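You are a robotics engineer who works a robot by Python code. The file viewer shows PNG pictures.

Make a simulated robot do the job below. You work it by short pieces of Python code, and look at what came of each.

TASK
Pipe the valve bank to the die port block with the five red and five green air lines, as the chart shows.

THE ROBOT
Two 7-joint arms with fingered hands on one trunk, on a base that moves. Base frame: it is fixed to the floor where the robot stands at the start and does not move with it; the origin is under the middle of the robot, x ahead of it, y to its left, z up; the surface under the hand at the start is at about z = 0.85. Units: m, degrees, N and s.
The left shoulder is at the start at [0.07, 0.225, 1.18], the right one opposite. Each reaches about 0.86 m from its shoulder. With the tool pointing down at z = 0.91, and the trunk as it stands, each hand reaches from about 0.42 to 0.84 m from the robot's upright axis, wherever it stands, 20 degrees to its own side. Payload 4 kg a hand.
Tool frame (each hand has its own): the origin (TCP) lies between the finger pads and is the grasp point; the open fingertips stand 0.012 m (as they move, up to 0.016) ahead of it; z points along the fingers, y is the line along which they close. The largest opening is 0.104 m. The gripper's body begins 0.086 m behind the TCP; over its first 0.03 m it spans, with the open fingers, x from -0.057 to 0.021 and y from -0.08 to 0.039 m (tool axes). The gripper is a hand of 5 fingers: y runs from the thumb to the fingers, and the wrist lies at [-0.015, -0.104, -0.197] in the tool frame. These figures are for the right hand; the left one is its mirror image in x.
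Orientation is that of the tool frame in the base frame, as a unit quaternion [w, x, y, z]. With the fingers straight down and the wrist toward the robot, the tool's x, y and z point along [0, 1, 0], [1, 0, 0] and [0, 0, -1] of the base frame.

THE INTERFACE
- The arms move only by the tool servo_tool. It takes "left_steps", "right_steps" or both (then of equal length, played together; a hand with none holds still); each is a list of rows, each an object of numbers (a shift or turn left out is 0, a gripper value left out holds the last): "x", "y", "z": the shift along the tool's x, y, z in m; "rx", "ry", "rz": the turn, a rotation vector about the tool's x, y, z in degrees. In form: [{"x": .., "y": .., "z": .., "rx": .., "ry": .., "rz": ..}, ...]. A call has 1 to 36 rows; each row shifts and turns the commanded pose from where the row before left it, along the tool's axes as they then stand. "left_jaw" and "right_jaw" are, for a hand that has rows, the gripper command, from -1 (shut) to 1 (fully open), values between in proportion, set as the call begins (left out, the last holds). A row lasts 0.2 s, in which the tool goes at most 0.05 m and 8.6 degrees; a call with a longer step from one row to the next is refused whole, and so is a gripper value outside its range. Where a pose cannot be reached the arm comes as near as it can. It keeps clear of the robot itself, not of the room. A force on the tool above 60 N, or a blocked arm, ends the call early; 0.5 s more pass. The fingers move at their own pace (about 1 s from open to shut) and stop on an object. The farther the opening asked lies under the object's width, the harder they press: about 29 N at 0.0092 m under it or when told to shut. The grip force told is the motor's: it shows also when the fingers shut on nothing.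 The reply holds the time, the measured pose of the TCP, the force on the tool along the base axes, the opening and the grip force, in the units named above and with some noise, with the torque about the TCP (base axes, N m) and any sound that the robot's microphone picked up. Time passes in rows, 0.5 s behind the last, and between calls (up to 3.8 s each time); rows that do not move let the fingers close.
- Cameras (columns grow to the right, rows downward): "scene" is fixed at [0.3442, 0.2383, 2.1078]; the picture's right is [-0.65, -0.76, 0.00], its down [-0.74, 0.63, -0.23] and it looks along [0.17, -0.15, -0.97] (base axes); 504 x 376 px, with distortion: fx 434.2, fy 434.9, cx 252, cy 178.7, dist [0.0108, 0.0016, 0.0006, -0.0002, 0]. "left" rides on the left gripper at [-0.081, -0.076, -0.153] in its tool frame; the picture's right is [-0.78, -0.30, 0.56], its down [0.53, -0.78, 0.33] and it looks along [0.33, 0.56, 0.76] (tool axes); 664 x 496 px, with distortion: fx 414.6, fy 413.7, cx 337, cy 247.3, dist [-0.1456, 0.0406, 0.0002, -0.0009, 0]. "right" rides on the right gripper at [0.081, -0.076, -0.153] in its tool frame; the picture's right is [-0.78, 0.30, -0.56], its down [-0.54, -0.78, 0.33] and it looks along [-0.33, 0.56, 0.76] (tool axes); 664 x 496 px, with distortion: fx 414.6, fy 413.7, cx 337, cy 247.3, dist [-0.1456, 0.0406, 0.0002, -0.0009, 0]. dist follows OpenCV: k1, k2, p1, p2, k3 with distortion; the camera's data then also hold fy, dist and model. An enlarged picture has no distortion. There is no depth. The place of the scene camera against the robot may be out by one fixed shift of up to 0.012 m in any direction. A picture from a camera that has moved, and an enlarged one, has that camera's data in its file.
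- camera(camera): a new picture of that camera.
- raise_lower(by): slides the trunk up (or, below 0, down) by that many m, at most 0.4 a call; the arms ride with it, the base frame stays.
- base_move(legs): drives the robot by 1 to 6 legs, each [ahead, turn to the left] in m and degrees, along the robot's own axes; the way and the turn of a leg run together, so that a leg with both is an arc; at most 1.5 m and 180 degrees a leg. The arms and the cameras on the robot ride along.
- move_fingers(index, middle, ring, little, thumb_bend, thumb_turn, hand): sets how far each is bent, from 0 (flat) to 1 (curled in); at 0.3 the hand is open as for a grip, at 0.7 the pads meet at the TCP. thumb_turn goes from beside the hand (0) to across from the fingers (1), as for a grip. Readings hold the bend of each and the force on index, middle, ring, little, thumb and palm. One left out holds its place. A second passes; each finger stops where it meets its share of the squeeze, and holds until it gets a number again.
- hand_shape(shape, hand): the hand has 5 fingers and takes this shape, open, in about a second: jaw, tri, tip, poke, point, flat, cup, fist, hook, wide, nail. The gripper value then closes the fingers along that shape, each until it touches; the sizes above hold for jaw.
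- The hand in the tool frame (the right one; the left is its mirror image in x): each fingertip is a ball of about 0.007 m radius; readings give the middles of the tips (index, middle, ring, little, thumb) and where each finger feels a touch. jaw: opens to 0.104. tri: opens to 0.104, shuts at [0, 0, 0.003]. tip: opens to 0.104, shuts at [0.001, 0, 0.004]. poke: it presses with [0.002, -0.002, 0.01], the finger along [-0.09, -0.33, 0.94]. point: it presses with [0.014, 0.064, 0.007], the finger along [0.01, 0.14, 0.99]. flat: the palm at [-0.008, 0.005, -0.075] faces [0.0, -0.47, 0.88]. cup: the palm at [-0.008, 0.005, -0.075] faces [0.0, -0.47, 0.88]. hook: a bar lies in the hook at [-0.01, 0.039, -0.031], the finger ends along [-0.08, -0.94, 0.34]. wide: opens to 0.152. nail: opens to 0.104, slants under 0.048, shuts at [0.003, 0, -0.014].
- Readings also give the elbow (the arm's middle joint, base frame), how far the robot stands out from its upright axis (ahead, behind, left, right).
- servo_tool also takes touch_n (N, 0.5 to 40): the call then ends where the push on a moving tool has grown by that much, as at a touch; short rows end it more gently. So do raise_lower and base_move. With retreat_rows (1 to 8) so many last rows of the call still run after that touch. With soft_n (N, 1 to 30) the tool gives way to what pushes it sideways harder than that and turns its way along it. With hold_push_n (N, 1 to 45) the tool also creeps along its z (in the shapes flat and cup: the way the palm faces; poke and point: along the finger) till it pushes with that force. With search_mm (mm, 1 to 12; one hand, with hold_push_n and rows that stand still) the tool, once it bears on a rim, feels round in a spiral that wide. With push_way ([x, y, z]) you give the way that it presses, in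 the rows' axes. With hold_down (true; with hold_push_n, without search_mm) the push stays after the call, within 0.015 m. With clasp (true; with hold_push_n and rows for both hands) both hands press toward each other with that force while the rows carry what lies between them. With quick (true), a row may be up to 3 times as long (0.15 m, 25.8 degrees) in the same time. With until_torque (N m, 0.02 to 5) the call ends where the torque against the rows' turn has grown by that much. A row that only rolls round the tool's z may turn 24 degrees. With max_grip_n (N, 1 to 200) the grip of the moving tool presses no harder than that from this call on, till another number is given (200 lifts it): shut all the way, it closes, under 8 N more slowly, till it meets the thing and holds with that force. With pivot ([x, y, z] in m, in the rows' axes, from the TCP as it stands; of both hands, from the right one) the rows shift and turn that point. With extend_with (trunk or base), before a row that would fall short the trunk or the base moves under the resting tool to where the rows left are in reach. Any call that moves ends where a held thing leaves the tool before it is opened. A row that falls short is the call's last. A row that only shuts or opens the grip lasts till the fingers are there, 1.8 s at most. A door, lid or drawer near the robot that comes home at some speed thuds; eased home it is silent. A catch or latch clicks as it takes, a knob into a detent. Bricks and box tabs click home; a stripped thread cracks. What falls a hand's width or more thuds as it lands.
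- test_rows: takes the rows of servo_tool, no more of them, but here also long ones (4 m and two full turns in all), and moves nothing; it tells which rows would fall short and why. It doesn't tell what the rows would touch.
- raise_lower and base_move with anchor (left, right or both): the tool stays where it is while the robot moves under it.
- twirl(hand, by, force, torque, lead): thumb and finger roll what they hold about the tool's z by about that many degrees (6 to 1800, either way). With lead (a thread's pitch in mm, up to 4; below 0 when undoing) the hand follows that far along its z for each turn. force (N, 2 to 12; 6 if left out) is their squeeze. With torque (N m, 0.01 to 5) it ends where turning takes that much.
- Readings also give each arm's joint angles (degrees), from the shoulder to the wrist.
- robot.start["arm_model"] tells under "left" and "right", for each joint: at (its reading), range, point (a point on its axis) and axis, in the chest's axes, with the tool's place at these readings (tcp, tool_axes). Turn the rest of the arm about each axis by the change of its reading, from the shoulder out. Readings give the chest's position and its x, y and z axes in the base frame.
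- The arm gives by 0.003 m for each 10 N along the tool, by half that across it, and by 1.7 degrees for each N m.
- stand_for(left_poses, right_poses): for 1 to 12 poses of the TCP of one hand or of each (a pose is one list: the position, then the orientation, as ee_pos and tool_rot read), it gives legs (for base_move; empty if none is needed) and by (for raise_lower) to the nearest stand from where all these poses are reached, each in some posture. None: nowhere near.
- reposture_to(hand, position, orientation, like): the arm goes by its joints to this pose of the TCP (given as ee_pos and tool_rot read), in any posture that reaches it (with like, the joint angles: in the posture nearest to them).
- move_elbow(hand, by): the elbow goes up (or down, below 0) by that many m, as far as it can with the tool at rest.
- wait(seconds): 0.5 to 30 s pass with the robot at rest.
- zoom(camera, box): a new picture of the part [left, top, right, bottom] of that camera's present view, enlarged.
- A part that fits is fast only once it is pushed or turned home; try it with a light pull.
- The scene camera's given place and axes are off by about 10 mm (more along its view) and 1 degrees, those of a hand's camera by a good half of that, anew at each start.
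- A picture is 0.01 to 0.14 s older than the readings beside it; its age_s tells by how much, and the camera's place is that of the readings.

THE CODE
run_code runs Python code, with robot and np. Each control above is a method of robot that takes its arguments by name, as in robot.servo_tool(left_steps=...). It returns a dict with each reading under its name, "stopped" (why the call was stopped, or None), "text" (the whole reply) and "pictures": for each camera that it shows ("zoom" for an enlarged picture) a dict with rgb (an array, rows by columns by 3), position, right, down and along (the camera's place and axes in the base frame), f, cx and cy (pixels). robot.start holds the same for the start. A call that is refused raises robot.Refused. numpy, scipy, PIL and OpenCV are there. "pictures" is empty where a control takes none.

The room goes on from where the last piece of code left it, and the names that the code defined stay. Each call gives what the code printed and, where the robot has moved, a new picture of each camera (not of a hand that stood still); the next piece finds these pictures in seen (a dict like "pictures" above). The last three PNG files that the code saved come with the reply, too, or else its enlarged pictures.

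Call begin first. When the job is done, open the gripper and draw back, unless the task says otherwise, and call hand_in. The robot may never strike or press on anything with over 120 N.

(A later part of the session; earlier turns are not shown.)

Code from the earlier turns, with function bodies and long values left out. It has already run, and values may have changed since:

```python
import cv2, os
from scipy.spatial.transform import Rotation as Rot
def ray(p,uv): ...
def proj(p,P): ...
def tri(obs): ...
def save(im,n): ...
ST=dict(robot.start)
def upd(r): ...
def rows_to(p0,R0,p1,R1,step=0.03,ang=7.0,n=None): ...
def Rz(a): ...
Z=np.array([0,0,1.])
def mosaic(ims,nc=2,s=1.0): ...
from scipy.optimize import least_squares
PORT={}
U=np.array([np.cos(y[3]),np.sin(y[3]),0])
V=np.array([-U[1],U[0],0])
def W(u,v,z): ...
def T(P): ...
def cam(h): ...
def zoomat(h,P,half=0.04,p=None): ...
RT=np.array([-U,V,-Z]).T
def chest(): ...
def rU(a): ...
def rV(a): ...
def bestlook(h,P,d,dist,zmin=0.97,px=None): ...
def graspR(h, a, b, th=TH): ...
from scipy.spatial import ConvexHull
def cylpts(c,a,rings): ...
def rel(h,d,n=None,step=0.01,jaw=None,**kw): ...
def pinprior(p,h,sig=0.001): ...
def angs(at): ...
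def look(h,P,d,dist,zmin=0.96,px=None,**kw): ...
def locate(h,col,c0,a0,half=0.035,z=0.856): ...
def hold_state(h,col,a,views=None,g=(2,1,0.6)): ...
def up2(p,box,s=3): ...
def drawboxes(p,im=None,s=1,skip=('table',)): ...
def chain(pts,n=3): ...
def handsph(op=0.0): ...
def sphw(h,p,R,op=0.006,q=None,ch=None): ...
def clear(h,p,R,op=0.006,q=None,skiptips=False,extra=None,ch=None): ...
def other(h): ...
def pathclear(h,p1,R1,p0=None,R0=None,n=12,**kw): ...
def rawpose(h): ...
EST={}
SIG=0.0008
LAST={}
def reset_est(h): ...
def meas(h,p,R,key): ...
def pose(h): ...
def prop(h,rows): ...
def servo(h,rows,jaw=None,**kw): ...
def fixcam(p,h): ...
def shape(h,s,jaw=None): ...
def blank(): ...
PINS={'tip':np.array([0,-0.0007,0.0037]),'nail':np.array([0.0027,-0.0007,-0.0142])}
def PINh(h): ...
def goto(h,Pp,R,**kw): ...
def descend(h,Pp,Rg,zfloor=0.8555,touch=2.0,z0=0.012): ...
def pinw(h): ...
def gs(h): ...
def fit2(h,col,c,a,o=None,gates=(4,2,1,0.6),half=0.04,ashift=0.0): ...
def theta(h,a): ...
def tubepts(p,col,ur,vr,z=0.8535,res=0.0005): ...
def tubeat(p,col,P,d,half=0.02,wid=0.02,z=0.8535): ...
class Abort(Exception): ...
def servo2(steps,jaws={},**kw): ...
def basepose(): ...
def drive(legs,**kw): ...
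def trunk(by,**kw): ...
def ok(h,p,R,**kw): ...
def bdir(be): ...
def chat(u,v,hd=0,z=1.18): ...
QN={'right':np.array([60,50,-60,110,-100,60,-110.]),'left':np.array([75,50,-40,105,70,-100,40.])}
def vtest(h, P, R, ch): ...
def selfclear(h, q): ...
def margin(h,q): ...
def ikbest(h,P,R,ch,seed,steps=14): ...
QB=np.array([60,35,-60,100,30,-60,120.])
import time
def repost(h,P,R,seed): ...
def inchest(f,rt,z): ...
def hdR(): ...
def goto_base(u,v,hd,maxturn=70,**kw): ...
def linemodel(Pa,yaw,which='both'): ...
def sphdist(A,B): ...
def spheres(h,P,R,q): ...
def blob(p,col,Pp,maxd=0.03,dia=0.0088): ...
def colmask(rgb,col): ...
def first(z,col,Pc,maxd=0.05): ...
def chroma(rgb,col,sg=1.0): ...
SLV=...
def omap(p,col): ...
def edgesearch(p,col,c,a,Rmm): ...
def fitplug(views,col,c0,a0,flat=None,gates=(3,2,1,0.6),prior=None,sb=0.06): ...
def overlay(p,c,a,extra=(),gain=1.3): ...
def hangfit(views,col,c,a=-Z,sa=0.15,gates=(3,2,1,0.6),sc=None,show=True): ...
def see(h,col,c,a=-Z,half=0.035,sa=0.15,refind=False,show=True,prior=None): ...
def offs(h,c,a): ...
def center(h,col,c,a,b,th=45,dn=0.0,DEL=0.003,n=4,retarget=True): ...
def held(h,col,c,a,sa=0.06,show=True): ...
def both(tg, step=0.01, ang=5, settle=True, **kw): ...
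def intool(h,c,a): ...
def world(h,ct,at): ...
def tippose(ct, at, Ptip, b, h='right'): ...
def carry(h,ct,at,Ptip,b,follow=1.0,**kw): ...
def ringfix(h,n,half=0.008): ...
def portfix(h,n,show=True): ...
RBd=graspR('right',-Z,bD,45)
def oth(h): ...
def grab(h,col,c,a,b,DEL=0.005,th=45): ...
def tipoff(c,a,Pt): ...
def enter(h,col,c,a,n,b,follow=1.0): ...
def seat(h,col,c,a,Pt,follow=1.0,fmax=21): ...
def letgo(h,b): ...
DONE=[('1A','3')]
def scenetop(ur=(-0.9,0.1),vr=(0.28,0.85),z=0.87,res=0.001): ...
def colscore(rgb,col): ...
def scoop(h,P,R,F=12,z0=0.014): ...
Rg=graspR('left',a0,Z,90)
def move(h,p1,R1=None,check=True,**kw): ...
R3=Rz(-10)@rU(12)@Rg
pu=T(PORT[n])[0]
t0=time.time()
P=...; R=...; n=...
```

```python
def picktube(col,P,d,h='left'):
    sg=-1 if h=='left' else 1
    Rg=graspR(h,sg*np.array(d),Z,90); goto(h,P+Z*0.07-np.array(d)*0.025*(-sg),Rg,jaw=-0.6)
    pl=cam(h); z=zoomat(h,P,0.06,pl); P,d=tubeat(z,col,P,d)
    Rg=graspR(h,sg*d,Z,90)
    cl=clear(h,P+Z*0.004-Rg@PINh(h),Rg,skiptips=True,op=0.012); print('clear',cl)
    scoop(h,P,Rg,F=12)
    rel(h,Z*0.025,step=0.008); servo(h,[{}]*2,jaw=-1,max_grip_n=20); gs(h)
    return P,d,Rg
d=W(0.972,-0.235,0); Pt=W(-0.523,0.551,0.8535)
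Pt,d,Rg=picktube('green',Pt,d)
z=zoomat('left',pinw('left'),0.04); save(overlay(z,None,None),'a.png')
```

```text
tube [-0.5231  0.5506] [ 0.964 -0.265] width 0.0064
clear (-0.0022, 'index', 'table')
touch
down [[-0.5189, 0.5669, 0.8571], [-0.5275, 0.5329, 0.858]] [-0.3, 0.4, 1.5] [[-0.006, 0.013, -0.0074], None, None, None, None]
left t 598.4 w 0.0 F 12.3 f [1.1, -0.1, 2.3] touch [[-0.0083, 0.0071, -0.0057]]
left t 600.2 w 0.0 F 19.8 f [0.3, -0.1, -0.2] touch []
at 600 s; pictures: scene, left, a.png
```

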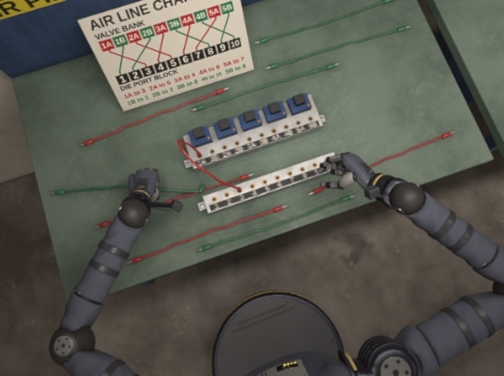

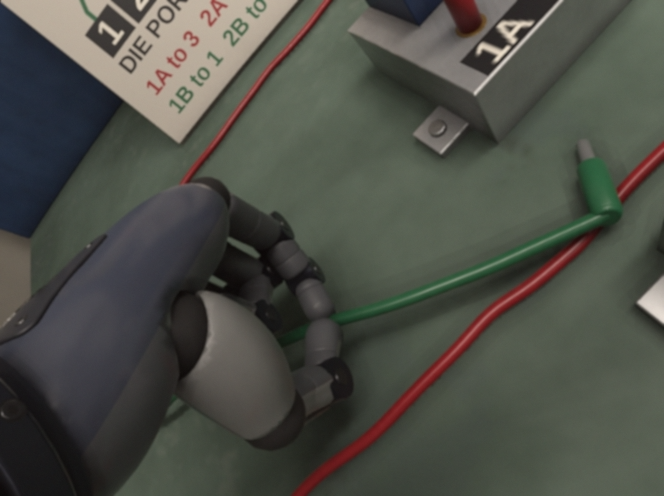

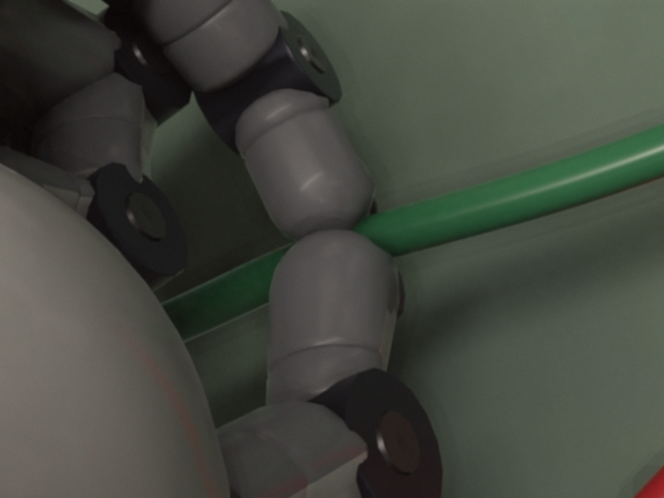

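```python
def RAof(yaw,tau): return Rz(yaw)@rV(-tau)@RT
def goto_base(u,v,hd,hs=(-75,60),**kw):
    u0,v0,h0=basepose(); d=np.array([u-u0,v-v0]); f=lambda h: np.array([-np.sin(np.radians(h)),np.cos(np.radians(h))])
    cands=[]
    if np.linalg.norm(d)<0.012: cands.append((0,[[0,hd-h0]]))
    else:
        for h1 in [h0]+list(range(hs[0],hs[1]+1,5)):
            for h2 in [hd]+list(range(hs[0],hs[1]+1,5)):
                if abs(h1-h2)<10: continue
                L=np.linalg.solve(np.array([f(h1),f(h2)]).T,d); mid=np.array([u0,v0])+L[0]*f(h1)
                if mid[1]>max(v0,v,-0.02)+1e-3 or mid[1]<-0.33: continue
                cost=abs(L).sum()*200+abs(h1-h0)+abs(h2-h1)+abs(hd-h2)
                cands.append((cost,[[0,h1-h0],[L[0],0],[0,h2-h1],[L[1],0],[0,hd-h2]]))
    legs=[l for l in min(cands,key=lambda c:c[0])[1] if abs(l[0])>0.003 or abs(l[1])>0.5]
    print(np.round(legs,2).tolist())
    if legs: return drive(legs,**kw)
rel('left',-U*0.04-V*0.02+Z*0.06,step=0.012); rel('left',Z*0.10-V*0.02,step=0.015)
trunk(0.15); print(ST['chest position'],T(pinw('left')),T(pinw('right')))
goto('left',W(-0.55,0.48,1.30),RAof(-15,0),step=0.015)
goto('left',W(-0.55,0.46,1.38),RAof(0,45),step=0.015,ang=4); gs('left')
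b=bestlook('right',W(-0.58,0.47,1.22),-U*0.8+V*0.6-Z*0.05,0.6,zmin=1.1,px=(220,220)); print(b and (T(b[1]),b[0],pathclear('right',b[1],b[2])))
if b: move('right',b[1],b[2])
```

```text
[0.0214, 0.3788, 1.2546] [-0.5635  0.5081  1.1926] [-0.0999  0.3996  1.171 ]
left t 611.6 w 0.0 F 20.0 f [0.9, -0.3, -0.6] touch []
None
at 612 s; pictures: scene, right, left
```

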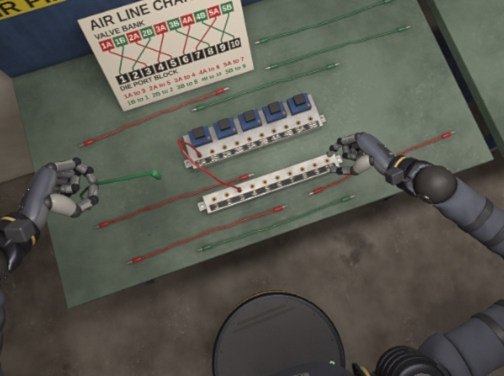

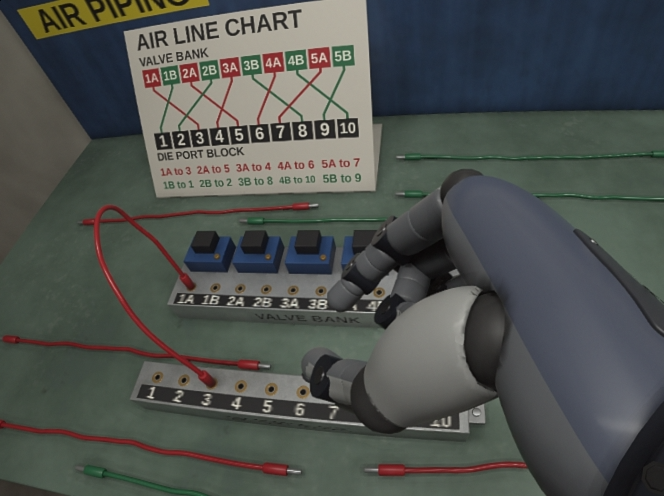

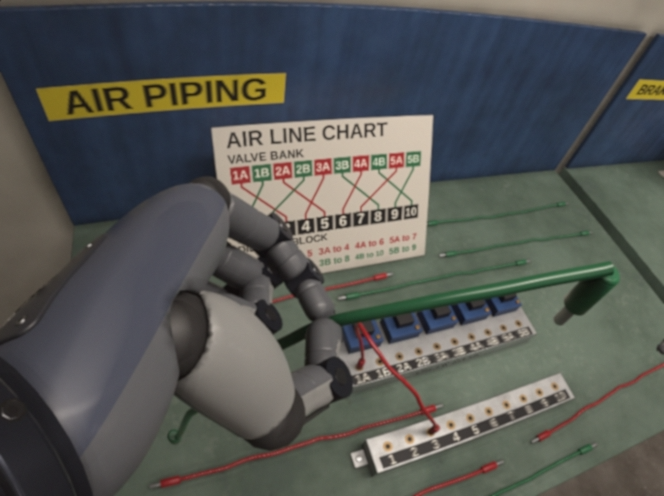

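```python
def elastica(L,phi0,lb,wp,n=24):
    # clamped at angle phi0 (above horizontal), returns the points (out, up)
    ds=L/n; ph=np.full(n,np.radians(phi0))
    for it in range(400):
        x=np.r_[0,np.cumsum(np.cos(ph))*ds]; xm=(x[1:]+x[:-1])/2
        M=np.array([(xm[i:]-x[i]).sum()*ds+wp*(x[-1]-x[i]) for i in range(n)]); k=M*ds/lb**3; k[0]*=0.5
        new=np.radians(phi0)-np.cumsum(k); d=new-ph; ph=ph+0.08*d
        if abs(d).max()<1e-4: break
    return np.c_[np.r_[0,np.cumsum(np.cos(ph))*ds],np.r_[0,np.cumsum(np.sin(ph))*ds]]
f=lambda x: np.r_[elastica(0.387-x[3],x[2],x[0],x[1])[-1]-[0.149,-0.2135],elastica(x[3],-x[2],x[0],x[1])[-1]-[0.1105,-0.033]]*1e3
s=least_squares(f,[0.12,0.1,0,0.116],x_scale=[0.01,0.02,3,0.005],diff_step=1e-2); print(s.x,s.fun); EL=s.x
def hangmodel(Pa,yaw,tau,Ls=None):
    Ls=Ls or EL[3]; e=Rz(yaw)@U
    A=elastica(0.387-Ls,EL[2]-tau,EL[0],EL[1]); B=elastica(Ls,-EL[2]+tau,EL[0],EL[1])
    A=Pa-A[:,:1]*e+A[:,1:]*Z; B=Pa+B[:,:1]*e+B[:,1:]*Z
    return A[-1]-Z*0.014,B[-1]-Z*0.014,np.r_[A,B,[A[-1]-Z*0.02,B[-1]-Z*0.02,B[-1]-Z*0.04]]
cl,cs,_=hangmodel(pinw('left'),0,45); pl=cam('left'); print(T(cl-pinw('left')),T(cs-pinw('left')),proj(pl,[cl,cs]))
goto('right',W(-0.10,0.36,1.18),RBd)
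goto_base(-0.60,-0.07,-27); gs('left'); print(T(pinw('left')),T(pinw('right')))
```

```text
[ 0.0924 -0.0354 14.2875  0.1123] [-1.8903  3.0333 -2.6713  1.5942]
[-0.0886 -0.     -0.2676] [ 0.098  -0.      0.0405] [[194.8289 474.5798]
 [541.649  233.2459]]
[[0.0, -76.58], [-0.32, 0.0], [0.0, 48.0], [0.15, 0.0]]
base [ -0.597  -0.067 -26.702] 
left t 637.2 w 0.0 F 19.4 f [0.2, -0.5, -0.3] touch []
[-0.4906  0.53    1.3799] [-0.1408  0.2309  1.1792]
at 637 s; pictures: scene, right, left
```

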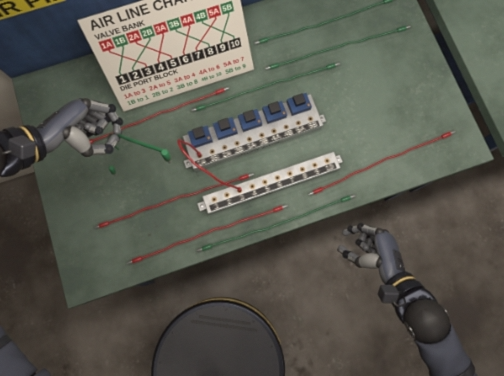

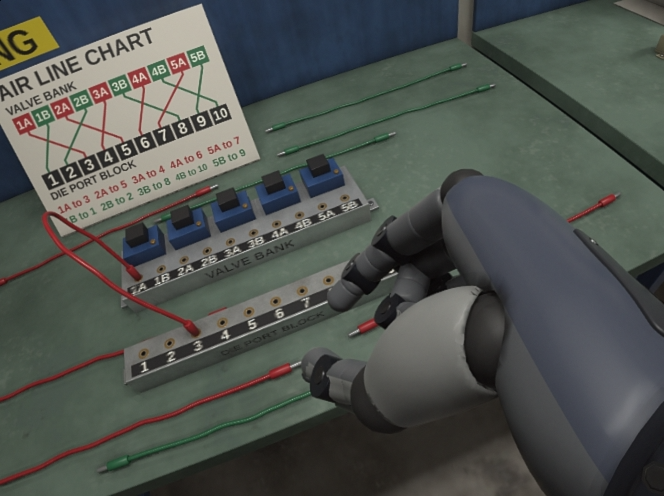

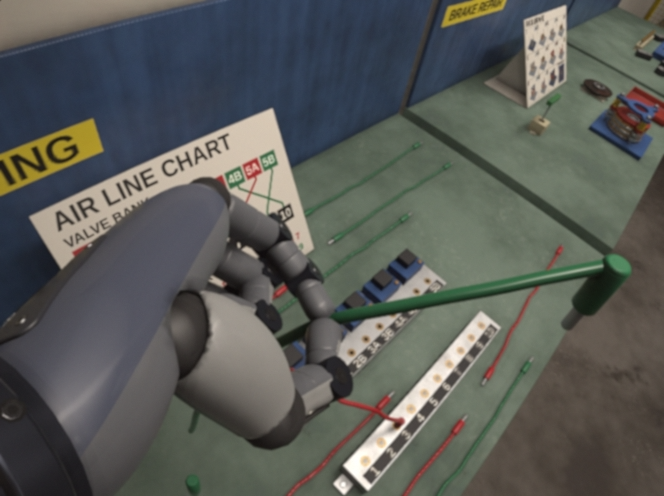

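```python
upd(robot.wait(seconds=3))
def yawtau():
    R=pose('left')[1]; y=R[:,1]; yaw=np.degrees(np.arctan2(-(y@U),y@V)); tau=np.degrees(np.arcsin(-R[2,0])); return yaw,tau
yaw,tau=yawtau(); cl,cs,_=hangmodel(pinw('left'),yaw,tau); print(yaw,tau)
def findfree(col,P,hs=('left','scene'),half=0.09):
    obs=[];ims=[]
    for h in hs:
        z=zoomat(h,P,half); u=blob(z,col,P,0.08); im=overlay(z,None,None,[P])
        if u is not None: obs.append((z,u)); cv2.circle(im,(int(u[0]),int(u[1])),8,(255,255,0),1)
        ims.append(im)
    save(mosaic(ims,2,0.5),'a.png')
    return tri(obs) if len(obs)>1 else (None,None)
c,e=findfree('green',cl); print(T(c-pinw('left')),T(cl-pinw('left')),e)
Pc=PORT['1B']+Z*0.07+U*0.02-V*0.005
for yw,ta in ((0,45),(-15,45),(15,45),(0,60),(20,60),(-27,45),(-45,45)):
    l,s_,pts=hangmodel(np.zeros(3),yw,ta); Pa=Pc-l; R=RAof(yw,ta); q,m=ikbest('left',Pa-R@PINh('left'),R,chest(),np.array(ST['left_joint angles']))
    print(yw,ta,T(Pa).round(3),round(m))
```

```text
-28.397837366857217 44.83681195833881
[-0.0655  0.0616 -0.2675] [-0.0781  0.0439 -0.2683] [0.0012, 0.0012]
0 45 [-0.233  0.59   1.228] 36
-15 45 [-0.236  0.567  1.228] 40
15 45 [-0.236  0.612  1.228] 31
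0 60 [-0.255  0.59   1.237] 46
20 60 [-0.259  0.612  1.237] 38
-27 45 [-0.243  0.549  1.228] 42
-45 45 [-0.259  0.527  1.228] 43
at 643 s; pictures: scene, a.png
```

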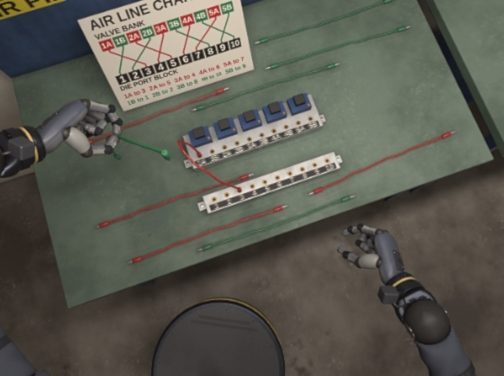

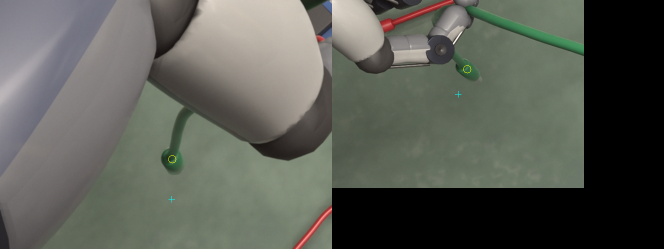

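```python
d=Pc-c
rel('left',d*[1,1,0]+Z*0.015,step=0.012); rel('left',Z*(d[2]-0.015),step=0.012)
bV=bdir(44); RB=graspR('right',-Z,bV,45)
P1=Pc+bV*0.08
print(pathclear('right',P1+Z*0.05+bV*0.05,RB))
goto('right',P1+Z*0.05+bV*0.05,RB,jaw=-0.55); goto('right',P1,RB,step=0.02); upd(robot.wait(seconds=1))
c,a,z=see('right','green',Pc,-Z,sa=0.5,refind=True,half=0.05)
save(overlay(z,c,a),'a.png'); print(ST['right_joint angles'])
```

```text
(0.0802, 'cam', 'extra', 1.0)
see [-0.3237  0.5963  0.951 ] [-0.004  0.007 -1.   ] med 0.07 [-0.01] [51]
[70.0, 30.0, -88.7, 82.1, 31.0, -34.4, 112.5]
at 656 s; pictures: scene, right, left, a.png
```

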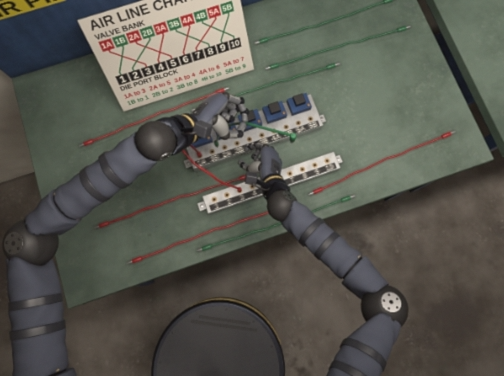

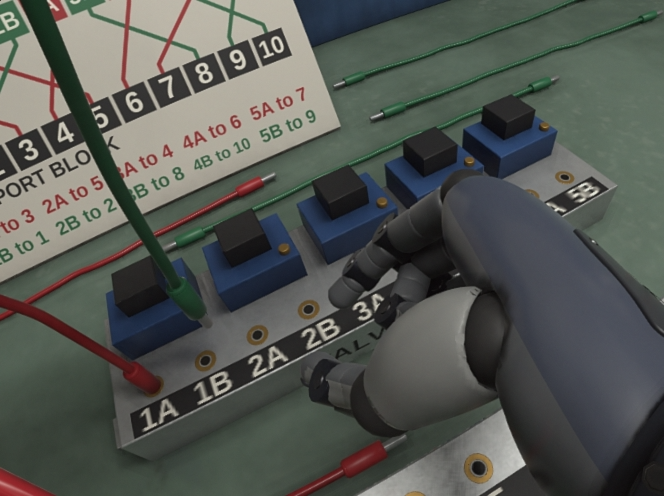

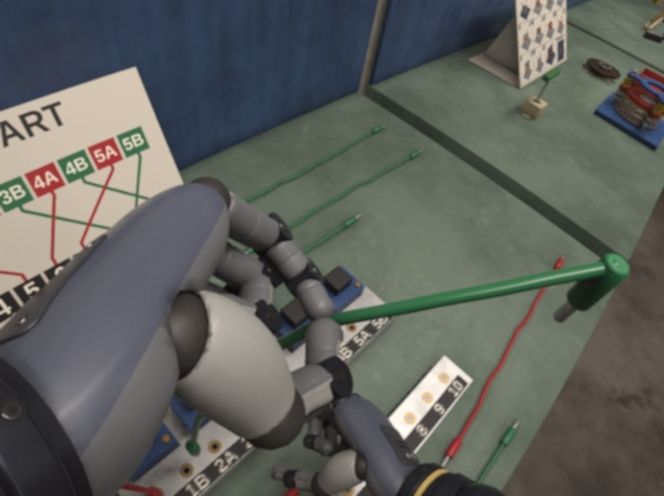

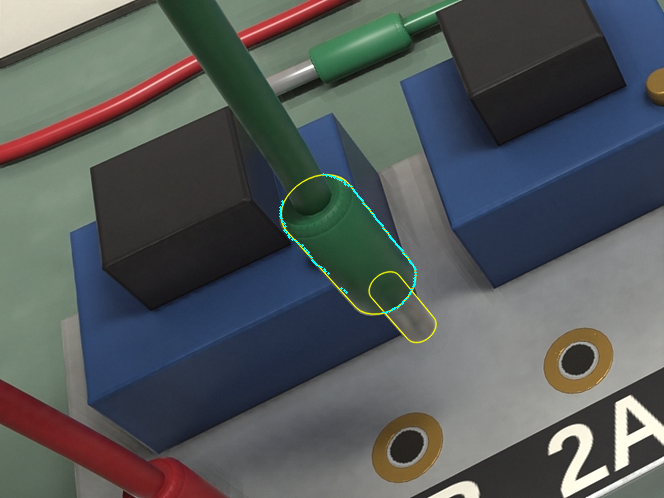

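```python
def omap(p,col):
    key='om2'+col
    if key not in p:
        f=cv2.GaussianBlur(p['rgb'].astype(np.float32),(0,0),0.9); R,G,B=f[...,0],f[...,1],f[...,2]
        p[key]=(np.maximum(np.minimum(R-G,R-2*G+B),0) if col=='red' else np.maximum(G-(R+B)/2,0),f.sum(2)+20)
    return p[key]
c,a,z=see('right','green',c,a,sa=0.5)
c,a,z=grab('right','green',c,a,bV,DEL=0.0065); ims=[overlay(z,c,a)]
c,a,Pt,z=enter('right','green',c,a,'1B',bV)
save(mosaic(ims+[overlay(z,c,a,[Pt])],2,0.6),'a.png')
```

```text
see [-0.3231  0.594   0.9536] [-0.01   0.021 -1.   ] med 0.03 [-0.0] [49]
see [-0.3232  0.5934  0.9535] [-0.029  0.033 -0.999] med 0.02 [-0.0] [33]
offs [0.06 1.6  3.53] (0.05494045150044378, [0.0], [26])
offs [0.02 2.69 6.06] (0.06779247137296464, [-0.0], [28])
offs [0.5  1.39 7.02] (0.08444804277912103, [-0.0], [28])
offs [0.69 2.85 8.23] (0.07951139532070098, [-0.0], [28])
held t 663.8 w 0.0057 F 5.9 offs [-0.17  1.35  6.99] th 40.5 a [-0.084  0.085 -0.993] 0.03 [24] [[0.0015, 0.0119, 0.0034], [-0.0002, -0.0114, 0.0024]]
held t 665.1 w 0.0056 F 5.5 offs [-0.39  1.15  6.71] th 39.4 a [-0.018  0.013 -1.   ] 0.04 [23] [[0.0015, 0.0119, 0.0034], [-0.0002, -0.0114, 0.0024]]
rings []
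rings [('1B', 0.94, [1.0, -0.0])]
held t 667.7 w 0.0056 F 5.8 offs [-0.38  1.05  6.56] th 41.2 a [ 0.025 -0.023 -0.999] 0.03 [23] [[0.0015, 0.0119, 0.0034], [-0.0002, -0.0114, 0.0024]]
tip-port [ 0.6 -1.2  4.2]
touch
held t 671.0 w 0.0056 F 6.0 offs [-0.26  1.01  6.46] th 41.5 a [ 0.001  0.    -1.   ] 0.02 [22] [[0.0015, 0.0119, 0.0034], [-0.0002, -0.0114, 0.0024]]
tip-port [ 0.2 -0.8 -5.5] [0.4, -1.1, 1.3]
at 671 s; pictures: scene, right, left, a.png
```

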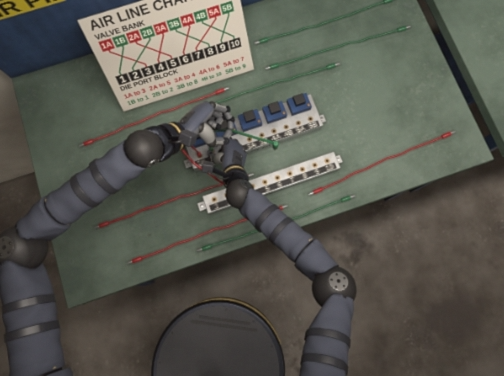

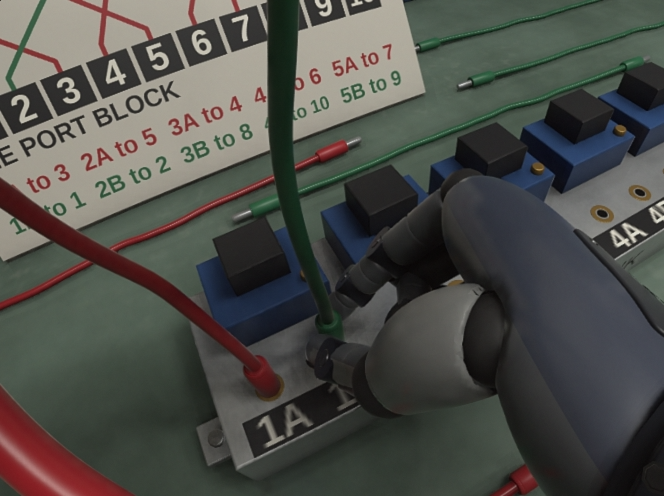

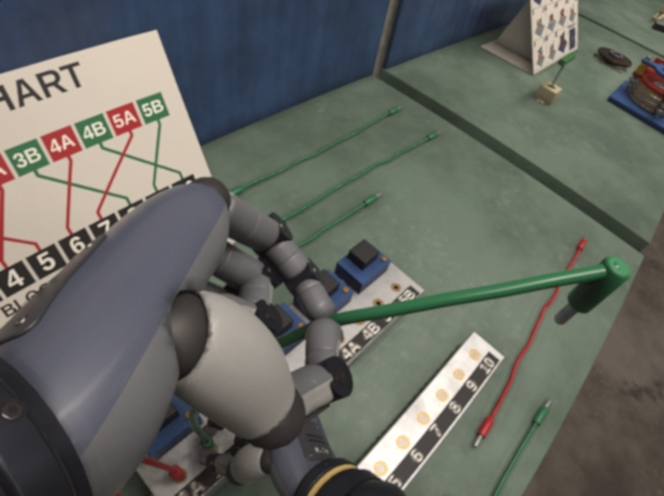

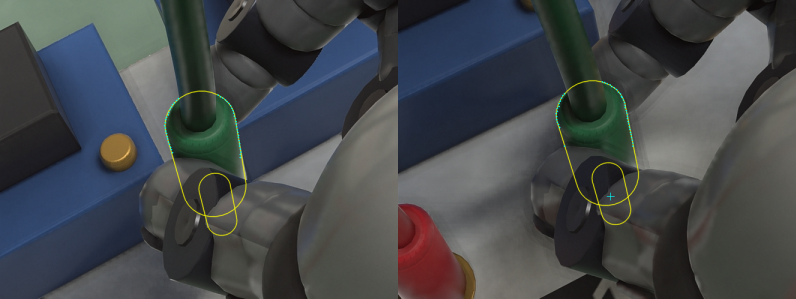

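```python
def seat(h,col,c,a,Pt,follow=1.0,fmax=22):
    servo(h,[{}]*2,jaw=-1,max_grip_n=12); servo(h,[{}]*2,jaw=-1,max_grip_n=21)
    snap=False; log=[]; p0,R0=pose(h); o=oth(h)
    def dz(d,fl=0,step=0.003):
        st={h:rows_to(p0,R0,p0+Z*d,R0,step)}
        if fl: po,Ro=pose(o); st[o]=rows_to(po,Ro,po+Z*d*fl,Ro,n=len(st[h]))
        r=servo2(st); reset_est(h); log.append(ST[h+'_ft_force'][2]); return r
    for k in range(10):
        r=dz(-(0.007 if k<2 else 0.002),follow if k<2 else 0)
        if 'snap' in str(r.get('heard')): snap=True; break
        if log[-1]>fmax: break
    if snap: dz(-0.0015)
    print('push',log,'snap',snap,'pinch z',round(pinw(h)[2],4))
    if not snap: gs(h); raise Abort('no snap')
    log=[]
    for k in range(9):
        dz(0.010 if k==0 else 0.002,0,0.005)
        if log[-1]<-4.5: break
    c,a,z=held(h,col,Pt+Z*0.015,-Z,show=False); print('pull',log,'tip',tipoff(c,a,Pt).round(1))
    ok_=log[-1]<-4.5; dz(-0.003)
    if not ok_: raise Abort('does not hold')
    return z
z=seat('right','green',c,a,Pt)
letgo('right',bV)
z=zoomat('right',PORT['1B']+Z*0.012,0.035); save(overlay(z,None,None)[100:400,150:520],'a.png')
rel('right',bV*0.06+Z*0.06+U*0.03,step=0.02)
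```

```text
>> heard: snap
push [3.4, 8.7, 11.3, 13.0, 10.2, 12.8] snap True pinch z 0.9087
est jump right [-0.0012  0.0002 -0.0089] 0.6
pull [1.0, 0.0, -2.9, -4.7] tip [  0.   -0.4 -14.6]
at 686 s; pictures: scene, right, left, a.png
```

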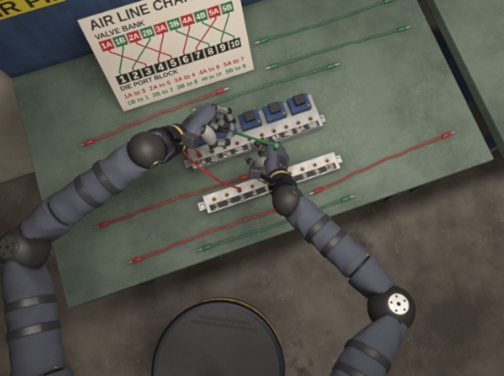

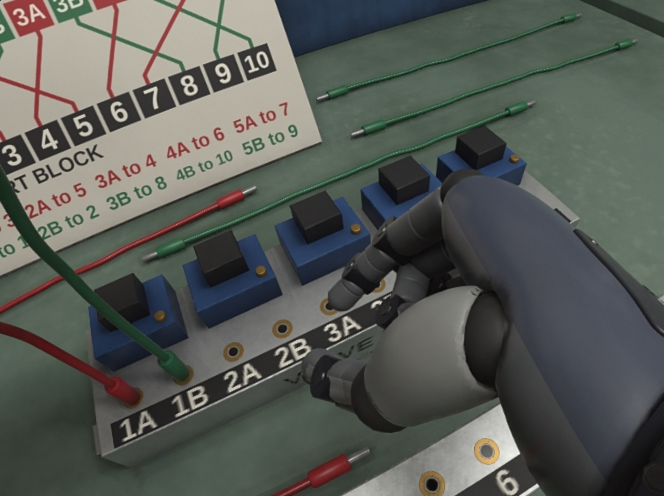

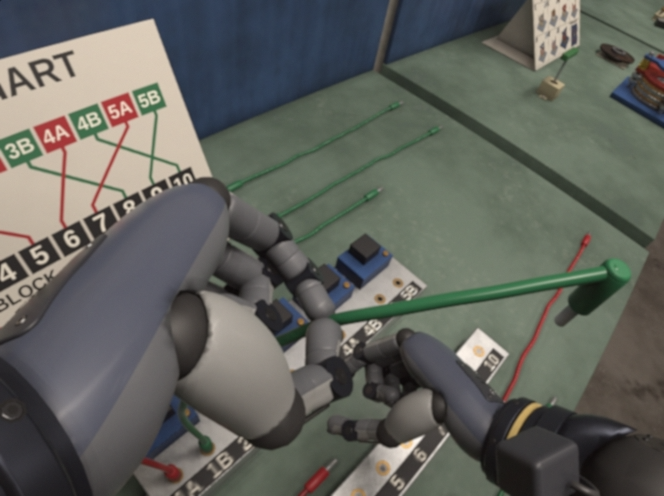

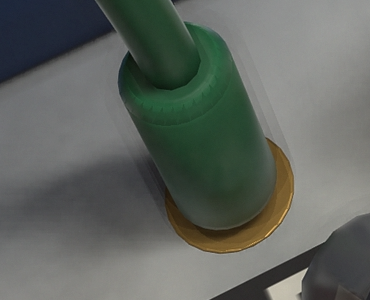

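```python
def findshort(col):
    yaw,tau=yawtau(); cl,cs,_=hangmodel(pinw('left'),yaw,tau)
    pl=cam('left'); z=zoomat('left',cs,0.06,pl); u=blob(z,col,cs,0.06)
    if u is None: save(overlay(z,None,None,[cs]),'a.png'); raise Abort('short plug not seen')
    # on the ray, at the strand's length from the grip
    v=ray(z,u)[0]; Pa=pinw('left'); L=np.linalg.norm(cs-Pa); ts=np.linspace(0.1,0.35,251); P=z['position']+ts[:,None]*v
    c=P[np.argmin(abs(P[:,2]-cs[2]))]
    return c,cs
def hangshort(col,Pc,yaw,tau):
    l,s_,pts=hangmodel(np.zeros(3),yaw,tau); Pa=Pc-s_; R=RAof(yaw,tau)
    p0,R0=pose('left'); Rm=R0@Rot.from_rotvec(Rot.from_matrix(R0.T@R).as_rotvec()*0.5).as_matrix()
    print('A',T(Pa).round(3),pathclear('left',Pa,R))
    goto('left',(pinw('left')+Pa)/2+Z*0.01,Rm,step=0.012,ang=4); goto('left',Pa,R,step=0.012,ang=4); upd(robot.wait(seconds=1))
    c,cs=findshort(col); print('short at',T(c).round(3),'model',T(cs).round(3)); return c
goto('right',W(-0.20,0.36,1.04),RB)
Pc=W(-0.36,0.42,1.03)
c=hangshort('green',Pc,-70,0); gs('left')
P1=c+bV*0.07; print(pathclear('right',P1,RB))
goto('right',P1,RB,step=0.02); upd(robot.wait(seconds=0.5))
c,a,z=see('right','green',c,-Z,sa=0.5,refind=True,half=0.05)
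save(overlay(z,c,a),'a.png')
```

```text
A [-0.397  0.521  1.075] (0.1663, 'itip', 'coil0', 1.0)
short at [-0.379  0.401  1.029] model [-0.361  0.418  1.029]
left t 693.8 w 0.0 F 19.9 f [0.2, 0.6, -0.2] touch []
(0.1386, 'cam', 'extra', 1.0)
see [-0.382   0.4094  1.0176] [ 0.015 -0.086 -0.996] med 0.06 [-0.01] [40]
at 696 s; pictures: scene, right, left, a.png
```

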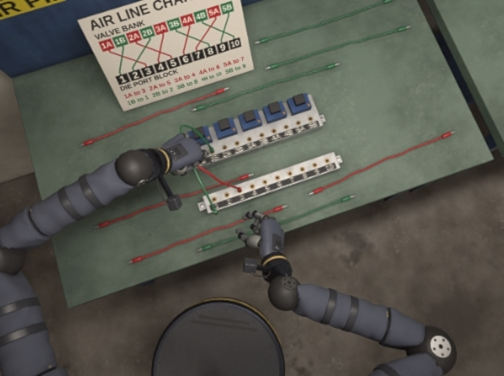

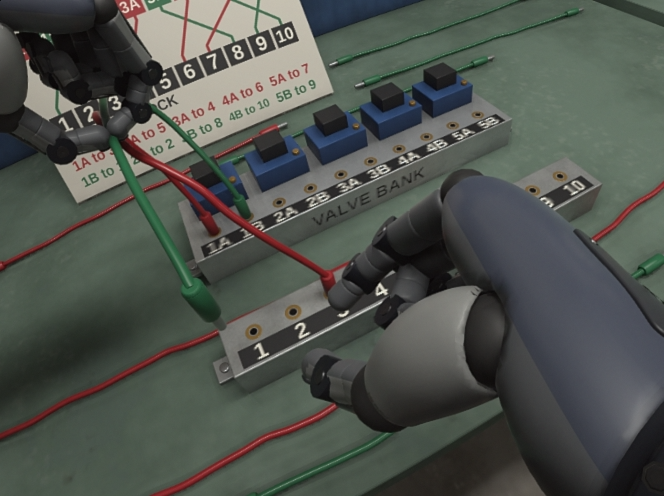

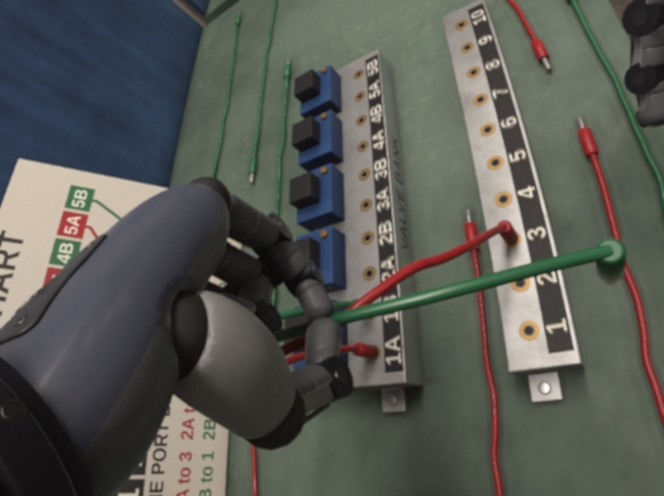

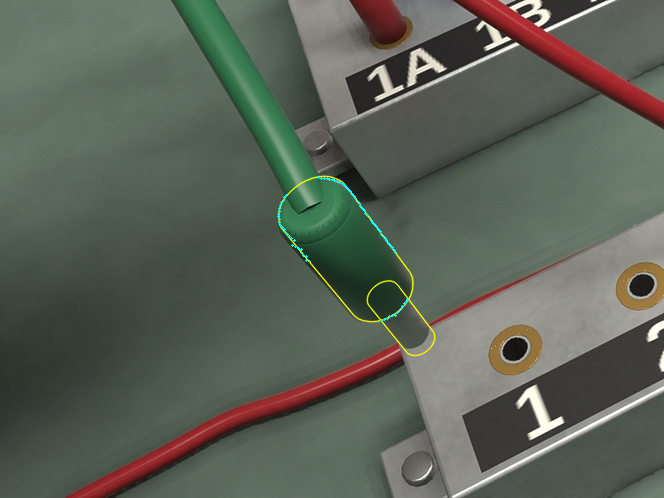

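```python
def edgesearch(p,col,c,a,Rmm):
    M,Sm=omap(p,col); s=p['f']/((c-p['position'])@p['along'])*1e-3
    if 'fb' not in p: p['fb']=cv2.GaussianBlur(p['rgb'].astype(np.float32),(0,0),0.9)
    uv=proj(p,cylpts(c,a,SLV)); hv=uv[ConvexHull(uv).vertices]; hv=np.r_[hv,hv[:1]]
    L=np.r_[0,np.cumsum(np.linalg.norm(np.diff(hv,axis=0),axis=1))]; t=np.arange(0,L[-1],0.5*s)
    at=lambda t: np.c_[np.interp(t%L[-1],L,hv[:,0]),np.interp(t%L[-1],L,hv[:,1])]
    P=at(t); tg=at(t+0.4*s)-at(t-0.4*s); tg/=np.linalg.norm(tg,axis=1,keepdims=True); N=np.c_[tg[:,1],-tg[:,0]]
    N*=np.sign(((P-P.mean(0))*N).sum(1))[:,None]
    k=3 if p.get('h')!='left' else 4; k2=2*k
    d=np.arange(-Rmm*s-k,Rmm*s+k+0.1,0.5); G=(P[:,None]+d[None,:,None]*N[:,None]).astype(np.float32)
    rm=lambda A,G=G: cv2.remap(A,G[...,0],G[...,1],cv2.INTER_LINEAR,borderMode=cv2.BORDER_REPLICATE)
    m=rm(M); sm=rm(Sm); inn=m[:,:-2*k2]/sm[:,:-2*k2]; out=m[:,2*k2:]/sm[:,2*k2:]; dd=d[k2:-k2]
    if col=='red':
        g=m[:,k2-2:-k2-2]-m[:,k2+2:-k2+2]; good=(inn>0.03)&(out<0.07)&(inn-out>0.03); gmin=1.5
    else:
        f=rm(p['fb']); g=np.linalg.norm(f[:,k2-2:-k2-2]-f[:,k2+2:-k2+2],axis=2); gmin=5
        G2=(P[:,None]+(dd-1.3*s)[None,:,None]*N[:,None]).astype(np.float32); deep=rm(M,G2)/rm(Sm,G2)
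        good=(inn>0.025)&(deep>0.05)&(out<0.125)&((inn-out>0.03)|(sm[:,2*k2:]>1.25*sm[:,:-2*k2]))
    g=np.where(good,g,0)*np.exp(-0.5*(dd/(Rmm*s))**2)[None]; i=g.argmax(1); r=np.arange(len(P)); okk=(g[r,i]>gmin)&(i>0)&(i<g.shape[1]-1)
    w=np.clip(g-0.6*g[r,i][:,None],0,None)*(abs(np.arange(g.shape[1])[None]-i[:,None])<=5); pos=(w*dd).sum(1)/np.maximum(w.sum(1),1e-9)
    return (P+N*pos[:,None])[okk]
c,a,z=see('right','green',c,a,sa=0.5); ims=[overlay(z,c,a)]
c,a,z=grab('right','green',c,a,bV,DEL=0.006); ims+=[overlay(z,c,a)]
save(mosaic(ims,2,0.6),'a.png')
```

```text
see [-0.3805  0.403   1.0247] [-0.013  0.014 -1.   ] med 0.06 [-0.01] [61]
see [-0.3811  0.402   1.0259] [-0.007  0.036 -0.999] med 0.04 [-0.0] [57]
offs [ 0.45 -0.25  5.88] (0.030274300690647668, [0.0], [50])
held t 702.2 w 0.0029 F 5.8 offs [0.33 0.3  5.75] th 45.4 a [-0.001  0.031 -1.   ] 0.02 [29] [[0.0011, 0.0113, 0.0049], [0.0007, -0.0119, 0.0039]]
at 702 s; pictures: scene, right, a.png
```

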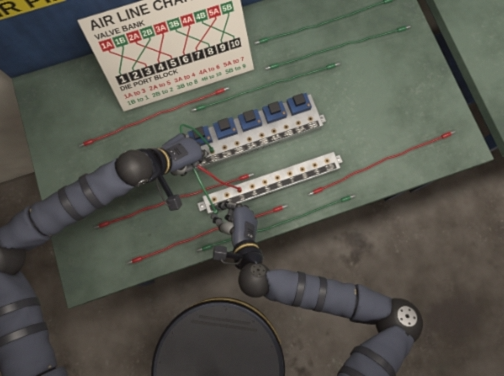

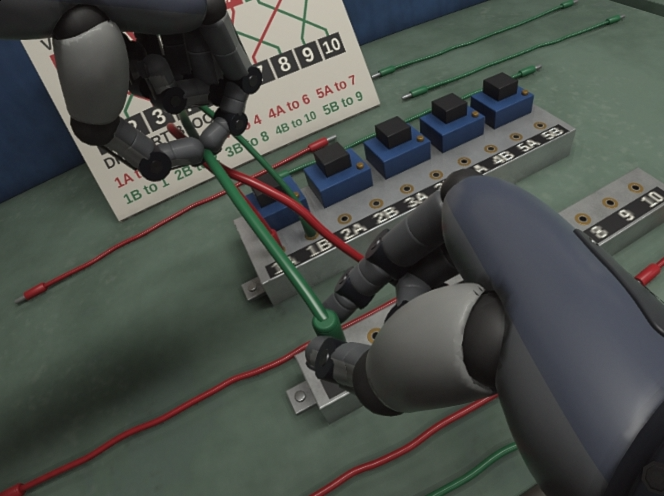

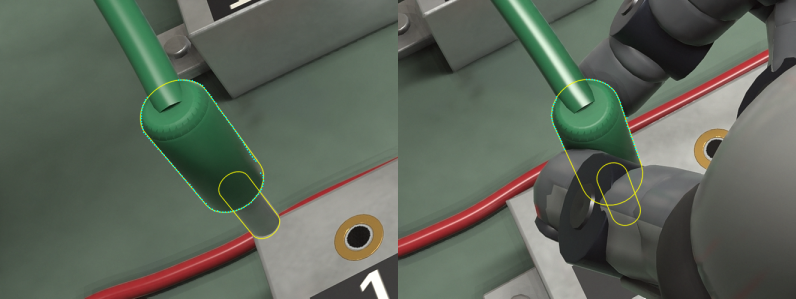

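```python
def releaseA():
    servo('left',[{}]*3,jaw=-0.25); rel('left',Z*0.06,step=0.015); rel('left',Z*0.07-U*0.06,step=0.03)
bD=bdir(75); ct,at=intool('right',c,a)
p1,R1=tippose(ct,at,PORT['1']+Z*0.01,bD); print(ok('right',p1,R1))
releaseA()
c,a,z=held('right','green',c,a); ct,at=intool('right',c,a)
carry('right',ct,at,PORT['1']+bD*0.025+Z*0.04,bD,follow=0,step=0.02,ang=6)
c,a,z=held('right','green',*world('right',ct,at))
c,a,Pt,z=enter('right','green',c,a,'1',bD,follow=0)
z=seat('right','green',c,a,Pt,follow=0)
letgo('right',bD)
z=zoomat('right',PORT['1']+Z*0.012,0.035); save(overlay(z,None,None)[100:400,150:520],'a.png')
rel('right',bD*0.06+Z*0.06,step=0.02); DONE.append(('1B','1'))
```

```text
True
held t 706.4 w 0.0027 F 6.0 offs [0.76 0.49 5.86] th 43.9 a [-0.019  0.051 -0.999] 0.02 [30] [[0.0011, 0.0113, 0.0049], [0.0001, -0.0111, 0.0035]]
held t 708.2 w 0.0031 F 5.7 offs [0.47 0.69 5.65] th 43.8 a [-0.005  0.002 -1.   ] 0.02 [29] [[0.0011, 0.0113, 0.0049], [0.0, -0.0112, 0.0028]]
held t 709.4 w 0.0031 F 5.7 offs [0.39 0.56 5.39] th 43.7 a [ 0.003  0.002 -1.   ] 0.02 [29] [[0.0011, 0.0113, 0.0049], [0.0, -0.0112, 0.0028]]
rings []
rings [('1', 0.89, [0.3, -1.9])]
held t 711.3 w 0.0031 F 6.0 offs [0.39 0.57 5.46] th 43.7 a [ 0.002  0.001 -1.   ] 0.02 [29] [[0.0011, 0.0113, 0.0049], [0.0, -0.0112, 0.0028]]
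tip-port [0.1 0.1 3.9]
touch
held t 713.4 w 0.0029 F 5.9 offs [0.43 0.41 4.89] th 44.0 a [-0.005 -0.006 -1.   ] 0.03 [29] [[0.0011, 0.0113, 0.0049], [0.0006, -0.0119, 0.0043]]
tip-port [-2.5 -1.3 -1.1] [-0.3, -0.3, 1.7]
held t 714.1 w 0.0024 F 6.1 offs [0.16 0.21 5.23] th 44.6 a [ 0.001 -0.017 -1.   ] 0.03 [29] [[0.0011, 0.0113, 0.0049], [0.0006, -0.0119, 0.0043]]
tip-port [-1.1 -1.7  3.5]
touch
held t 716.7 w 0.0024 F 6.9 offs [0.12 0.18 5.31] th 44.7 a [-0.001 -0.003 -1.   ] 0.03 [28] [[0.0011, 0.0113, 0.0049], [0.0006, -0.0119, 0.0043]]
tip-port [-0.5  0.7 -5.6] [-0.7, -0.4, 1.1]
  >> heard: snap
push [4.7, 11.4, 11.8, 13.2, 10.3, 12.7] snap True pinch z 0.9075
est jump right [ 0.0004  0.0002 -0.0087] 0.5
  >> heard: pop
pull [-0.1, -0.5, -3.8, -3.9, 2.9, 0.8, 0.6, 1.1, 0.5] tip [ -0.8   3.  -12.5]
Traceback (most recent call last):
  File "code86", line 11, in <module>
    z=seat('right','green',c,a,Pt,follow=0)
  File "code83", line 22, in seat
    if not ok_: raise Abort('does not hold')
                ^^^^^^^^^^^^^^^^^^^^^^^^^^^^
Abort: does not hold
at 731 s; pictures: scene, right, left, 1091_zoom.png, 1095_zoom.png, 1114_zoom.png
```

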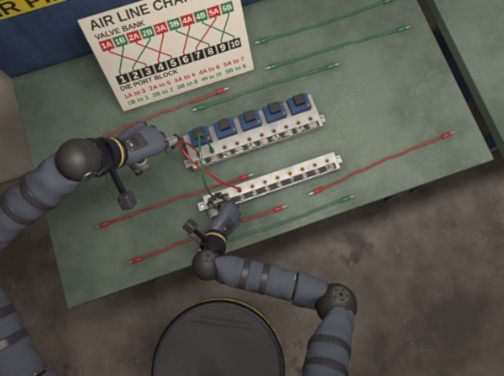

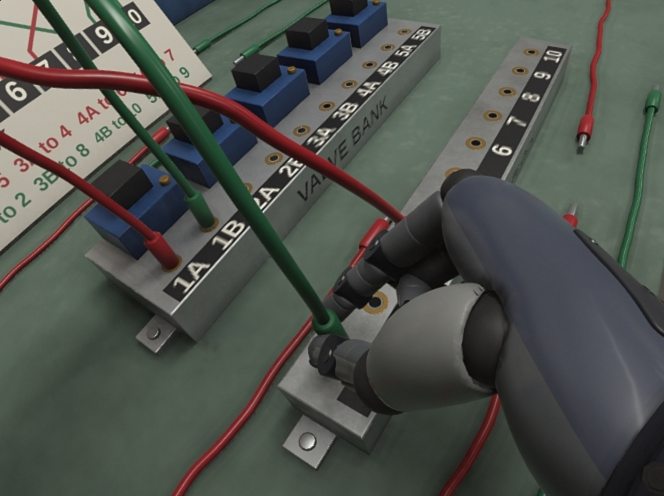

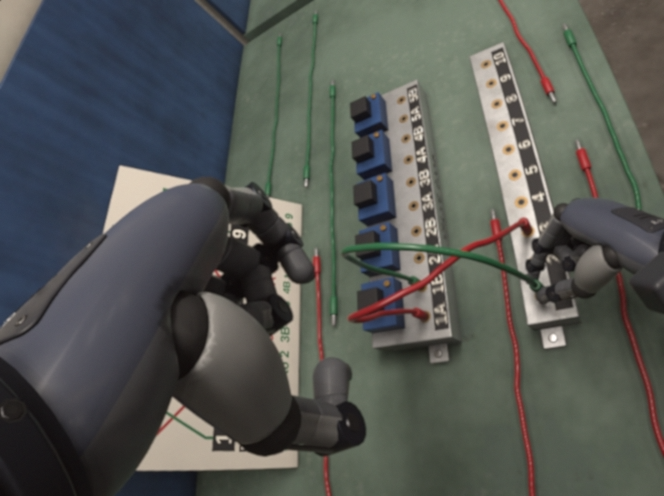

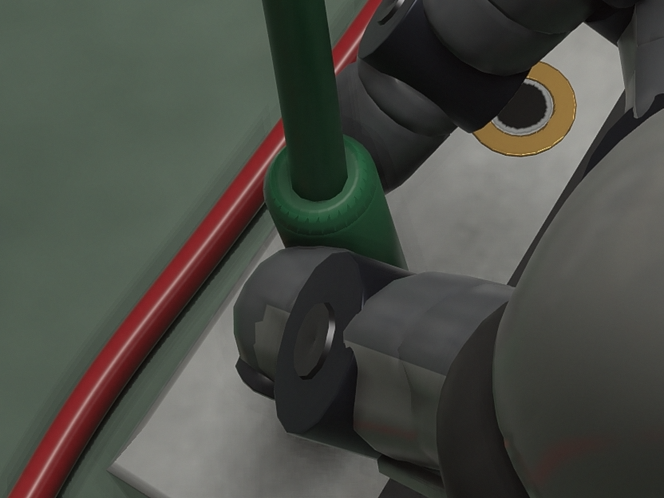

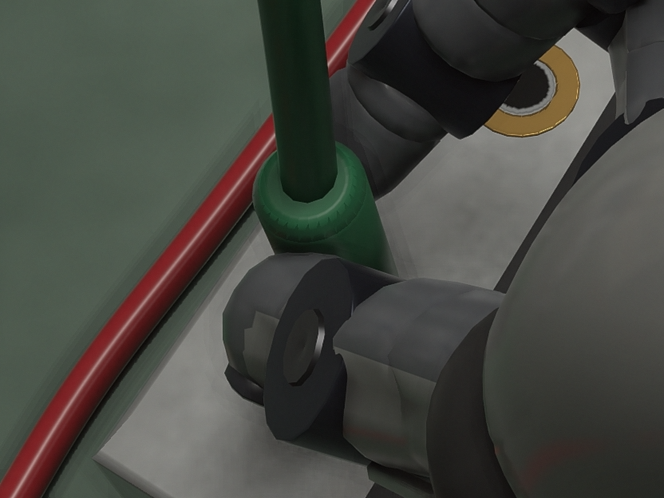

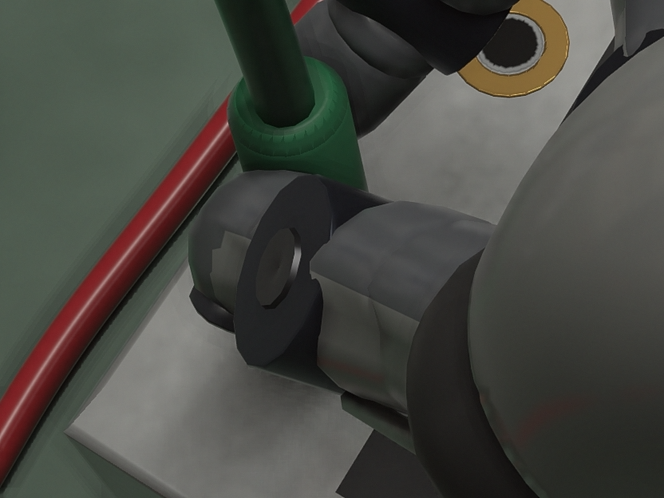

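```python
HEARD=[]
_upd=upd
def upd(r):
    if r.get('heard'): HEARD.append((r.get('time_s'),r['heard']))
    if r.get('heard') and 'snap' not in str(r['heard']): print('  !! HEARD',r['heard'],r.get('time_s'))
    return _upd(r)
def seat(h,col,c,a,Pt,follow=1.0,fmax=22,first=0.007):
    servo(h,[{}]*2,jaw=-1,max_grip_n=12); servo(h,[{}]*2,jaw=-1,max_grip_n=21)
    snap=False; log=[]; p0,R0=pose(h); o=oth(h)
    def dz(d,fl=0,step=0.003,hold=0):
        st={h:rows_to(p0,R0,p0+Z*d,R0,step)+[{}]*hold}
        if fl: po,Ro=pose(o); st[o]=rows_to(po,Ro,po+Z*d*fl,Ro,n=len(st[h]))
        EST[h]['p']=rawpose(h)[0]-Z*d*0.5; r=servo2(st); reset_est(h)
        log.append(round((r.get(h+'_mean force') or ST[h+'_ft_force'])[2],1)); return r
    for k in range(10):
        r=dz(-(first if k<2 else 0.002),follow if k<2 else 0)
        if 'snap' in str(r.get('heard')): snap=True; break
        if log[-1]>fmax: break
    if snap: dz(-0.002)
    print('push',log,'snap',snap,'pinch z',round(pinw(h)[2],4))
    if not snap: gs(h); raise Abort('no snap')
    log=[]; n0=len(HEARD)
    for k in range(10):
        dz(0.010 if k==0 else 0.001,0,0.005,hold=3)
        if log[-1]<-1.3: break
    print('pull',log,'pinch z',round(pinw(h)[2],4))
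    ok_=log[-1]<-1.3 and len(HEARD)==n0; dz(-0.002)
    if not ok_: raise Abort('does not hold')
def meas(h,p,R,key):
    e=EST[h]
    if (h,key) in LAST and np.linalg.norm(LAST[h,key]-p)<0.00035: return
    LAST[h,key]=p
    d=p-e['p']; rv=Rot.from_matrix(e['R'].T@R).as_rotvec()
    if np.linalg.norm(d)>0.005 or np.linalg.norm(rv)>0.03: e.update(p=p,R=R,v=SIG**2,w=1.0); return
    k=e['v']/(e['v']+SIG**2); e['p']=e['p']+k*d; e['v']*=(1-k)
    k=e['w']/(e['w']+1); e['R']=e['R']@Rot.from_rotvec(rv*k).as_matrix(); e['w']*=(1-k)
gs('right'); c,a,z=held('right','green',pinw('right')-Z*0.004,-Z); print(tipoff(c,a,Pt),T(pinw('right')))
r=rel('right',-Z*0.006,n=4,touch_n=3); gs('right'); c,a,z=held('right','green',pinw('right')-Z*0.004,-Z); print(tipoff(c,a,Pt))
save(overlay(z,c,a,[Pt])[50:400,150:520],'a.png')
```

```text
right t 731.4 w 0.0015 F 21.0 f [-1.0, 0.2, 3.7] touch [[0.0011, 0.0057, 0.0047], [-0.0002, -0.0058, 0.0043]]
held t 731.4 w 0.0015 F 21.0 offs [0.   0.1  5.01] th 51.5 a [ 0.025 -0.117 -0.993] 0.02 [28] [[0.0024, 0.0093, 0.0055], [-0.0016, -0.011, 0.0033]]
[ 2.2405 -3.8668 -0.2978] [-0.3785  0.4588  0.9234]
touch
right t 732.6 w 0.0011 F 21.2 f [0.2, 0.7, 2.1] touch [[0.0009, 0.0063, 0.0043], [0.0002, -0.005, 0.0039]]
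held t 732.6 w 0.0011 F 21.2 offs [-0.02 -0.16  4.24] th 49.0 a [ 0.016 -0.073 -0.997] 0.02 [27] [[0.0024, 0.0093, 0.0055], [-0.0002, -0.0112, 0.0026]]
[ 1.6894 -2.7893 -0.6549]
at 733 s; pictures: scene, a.png
```

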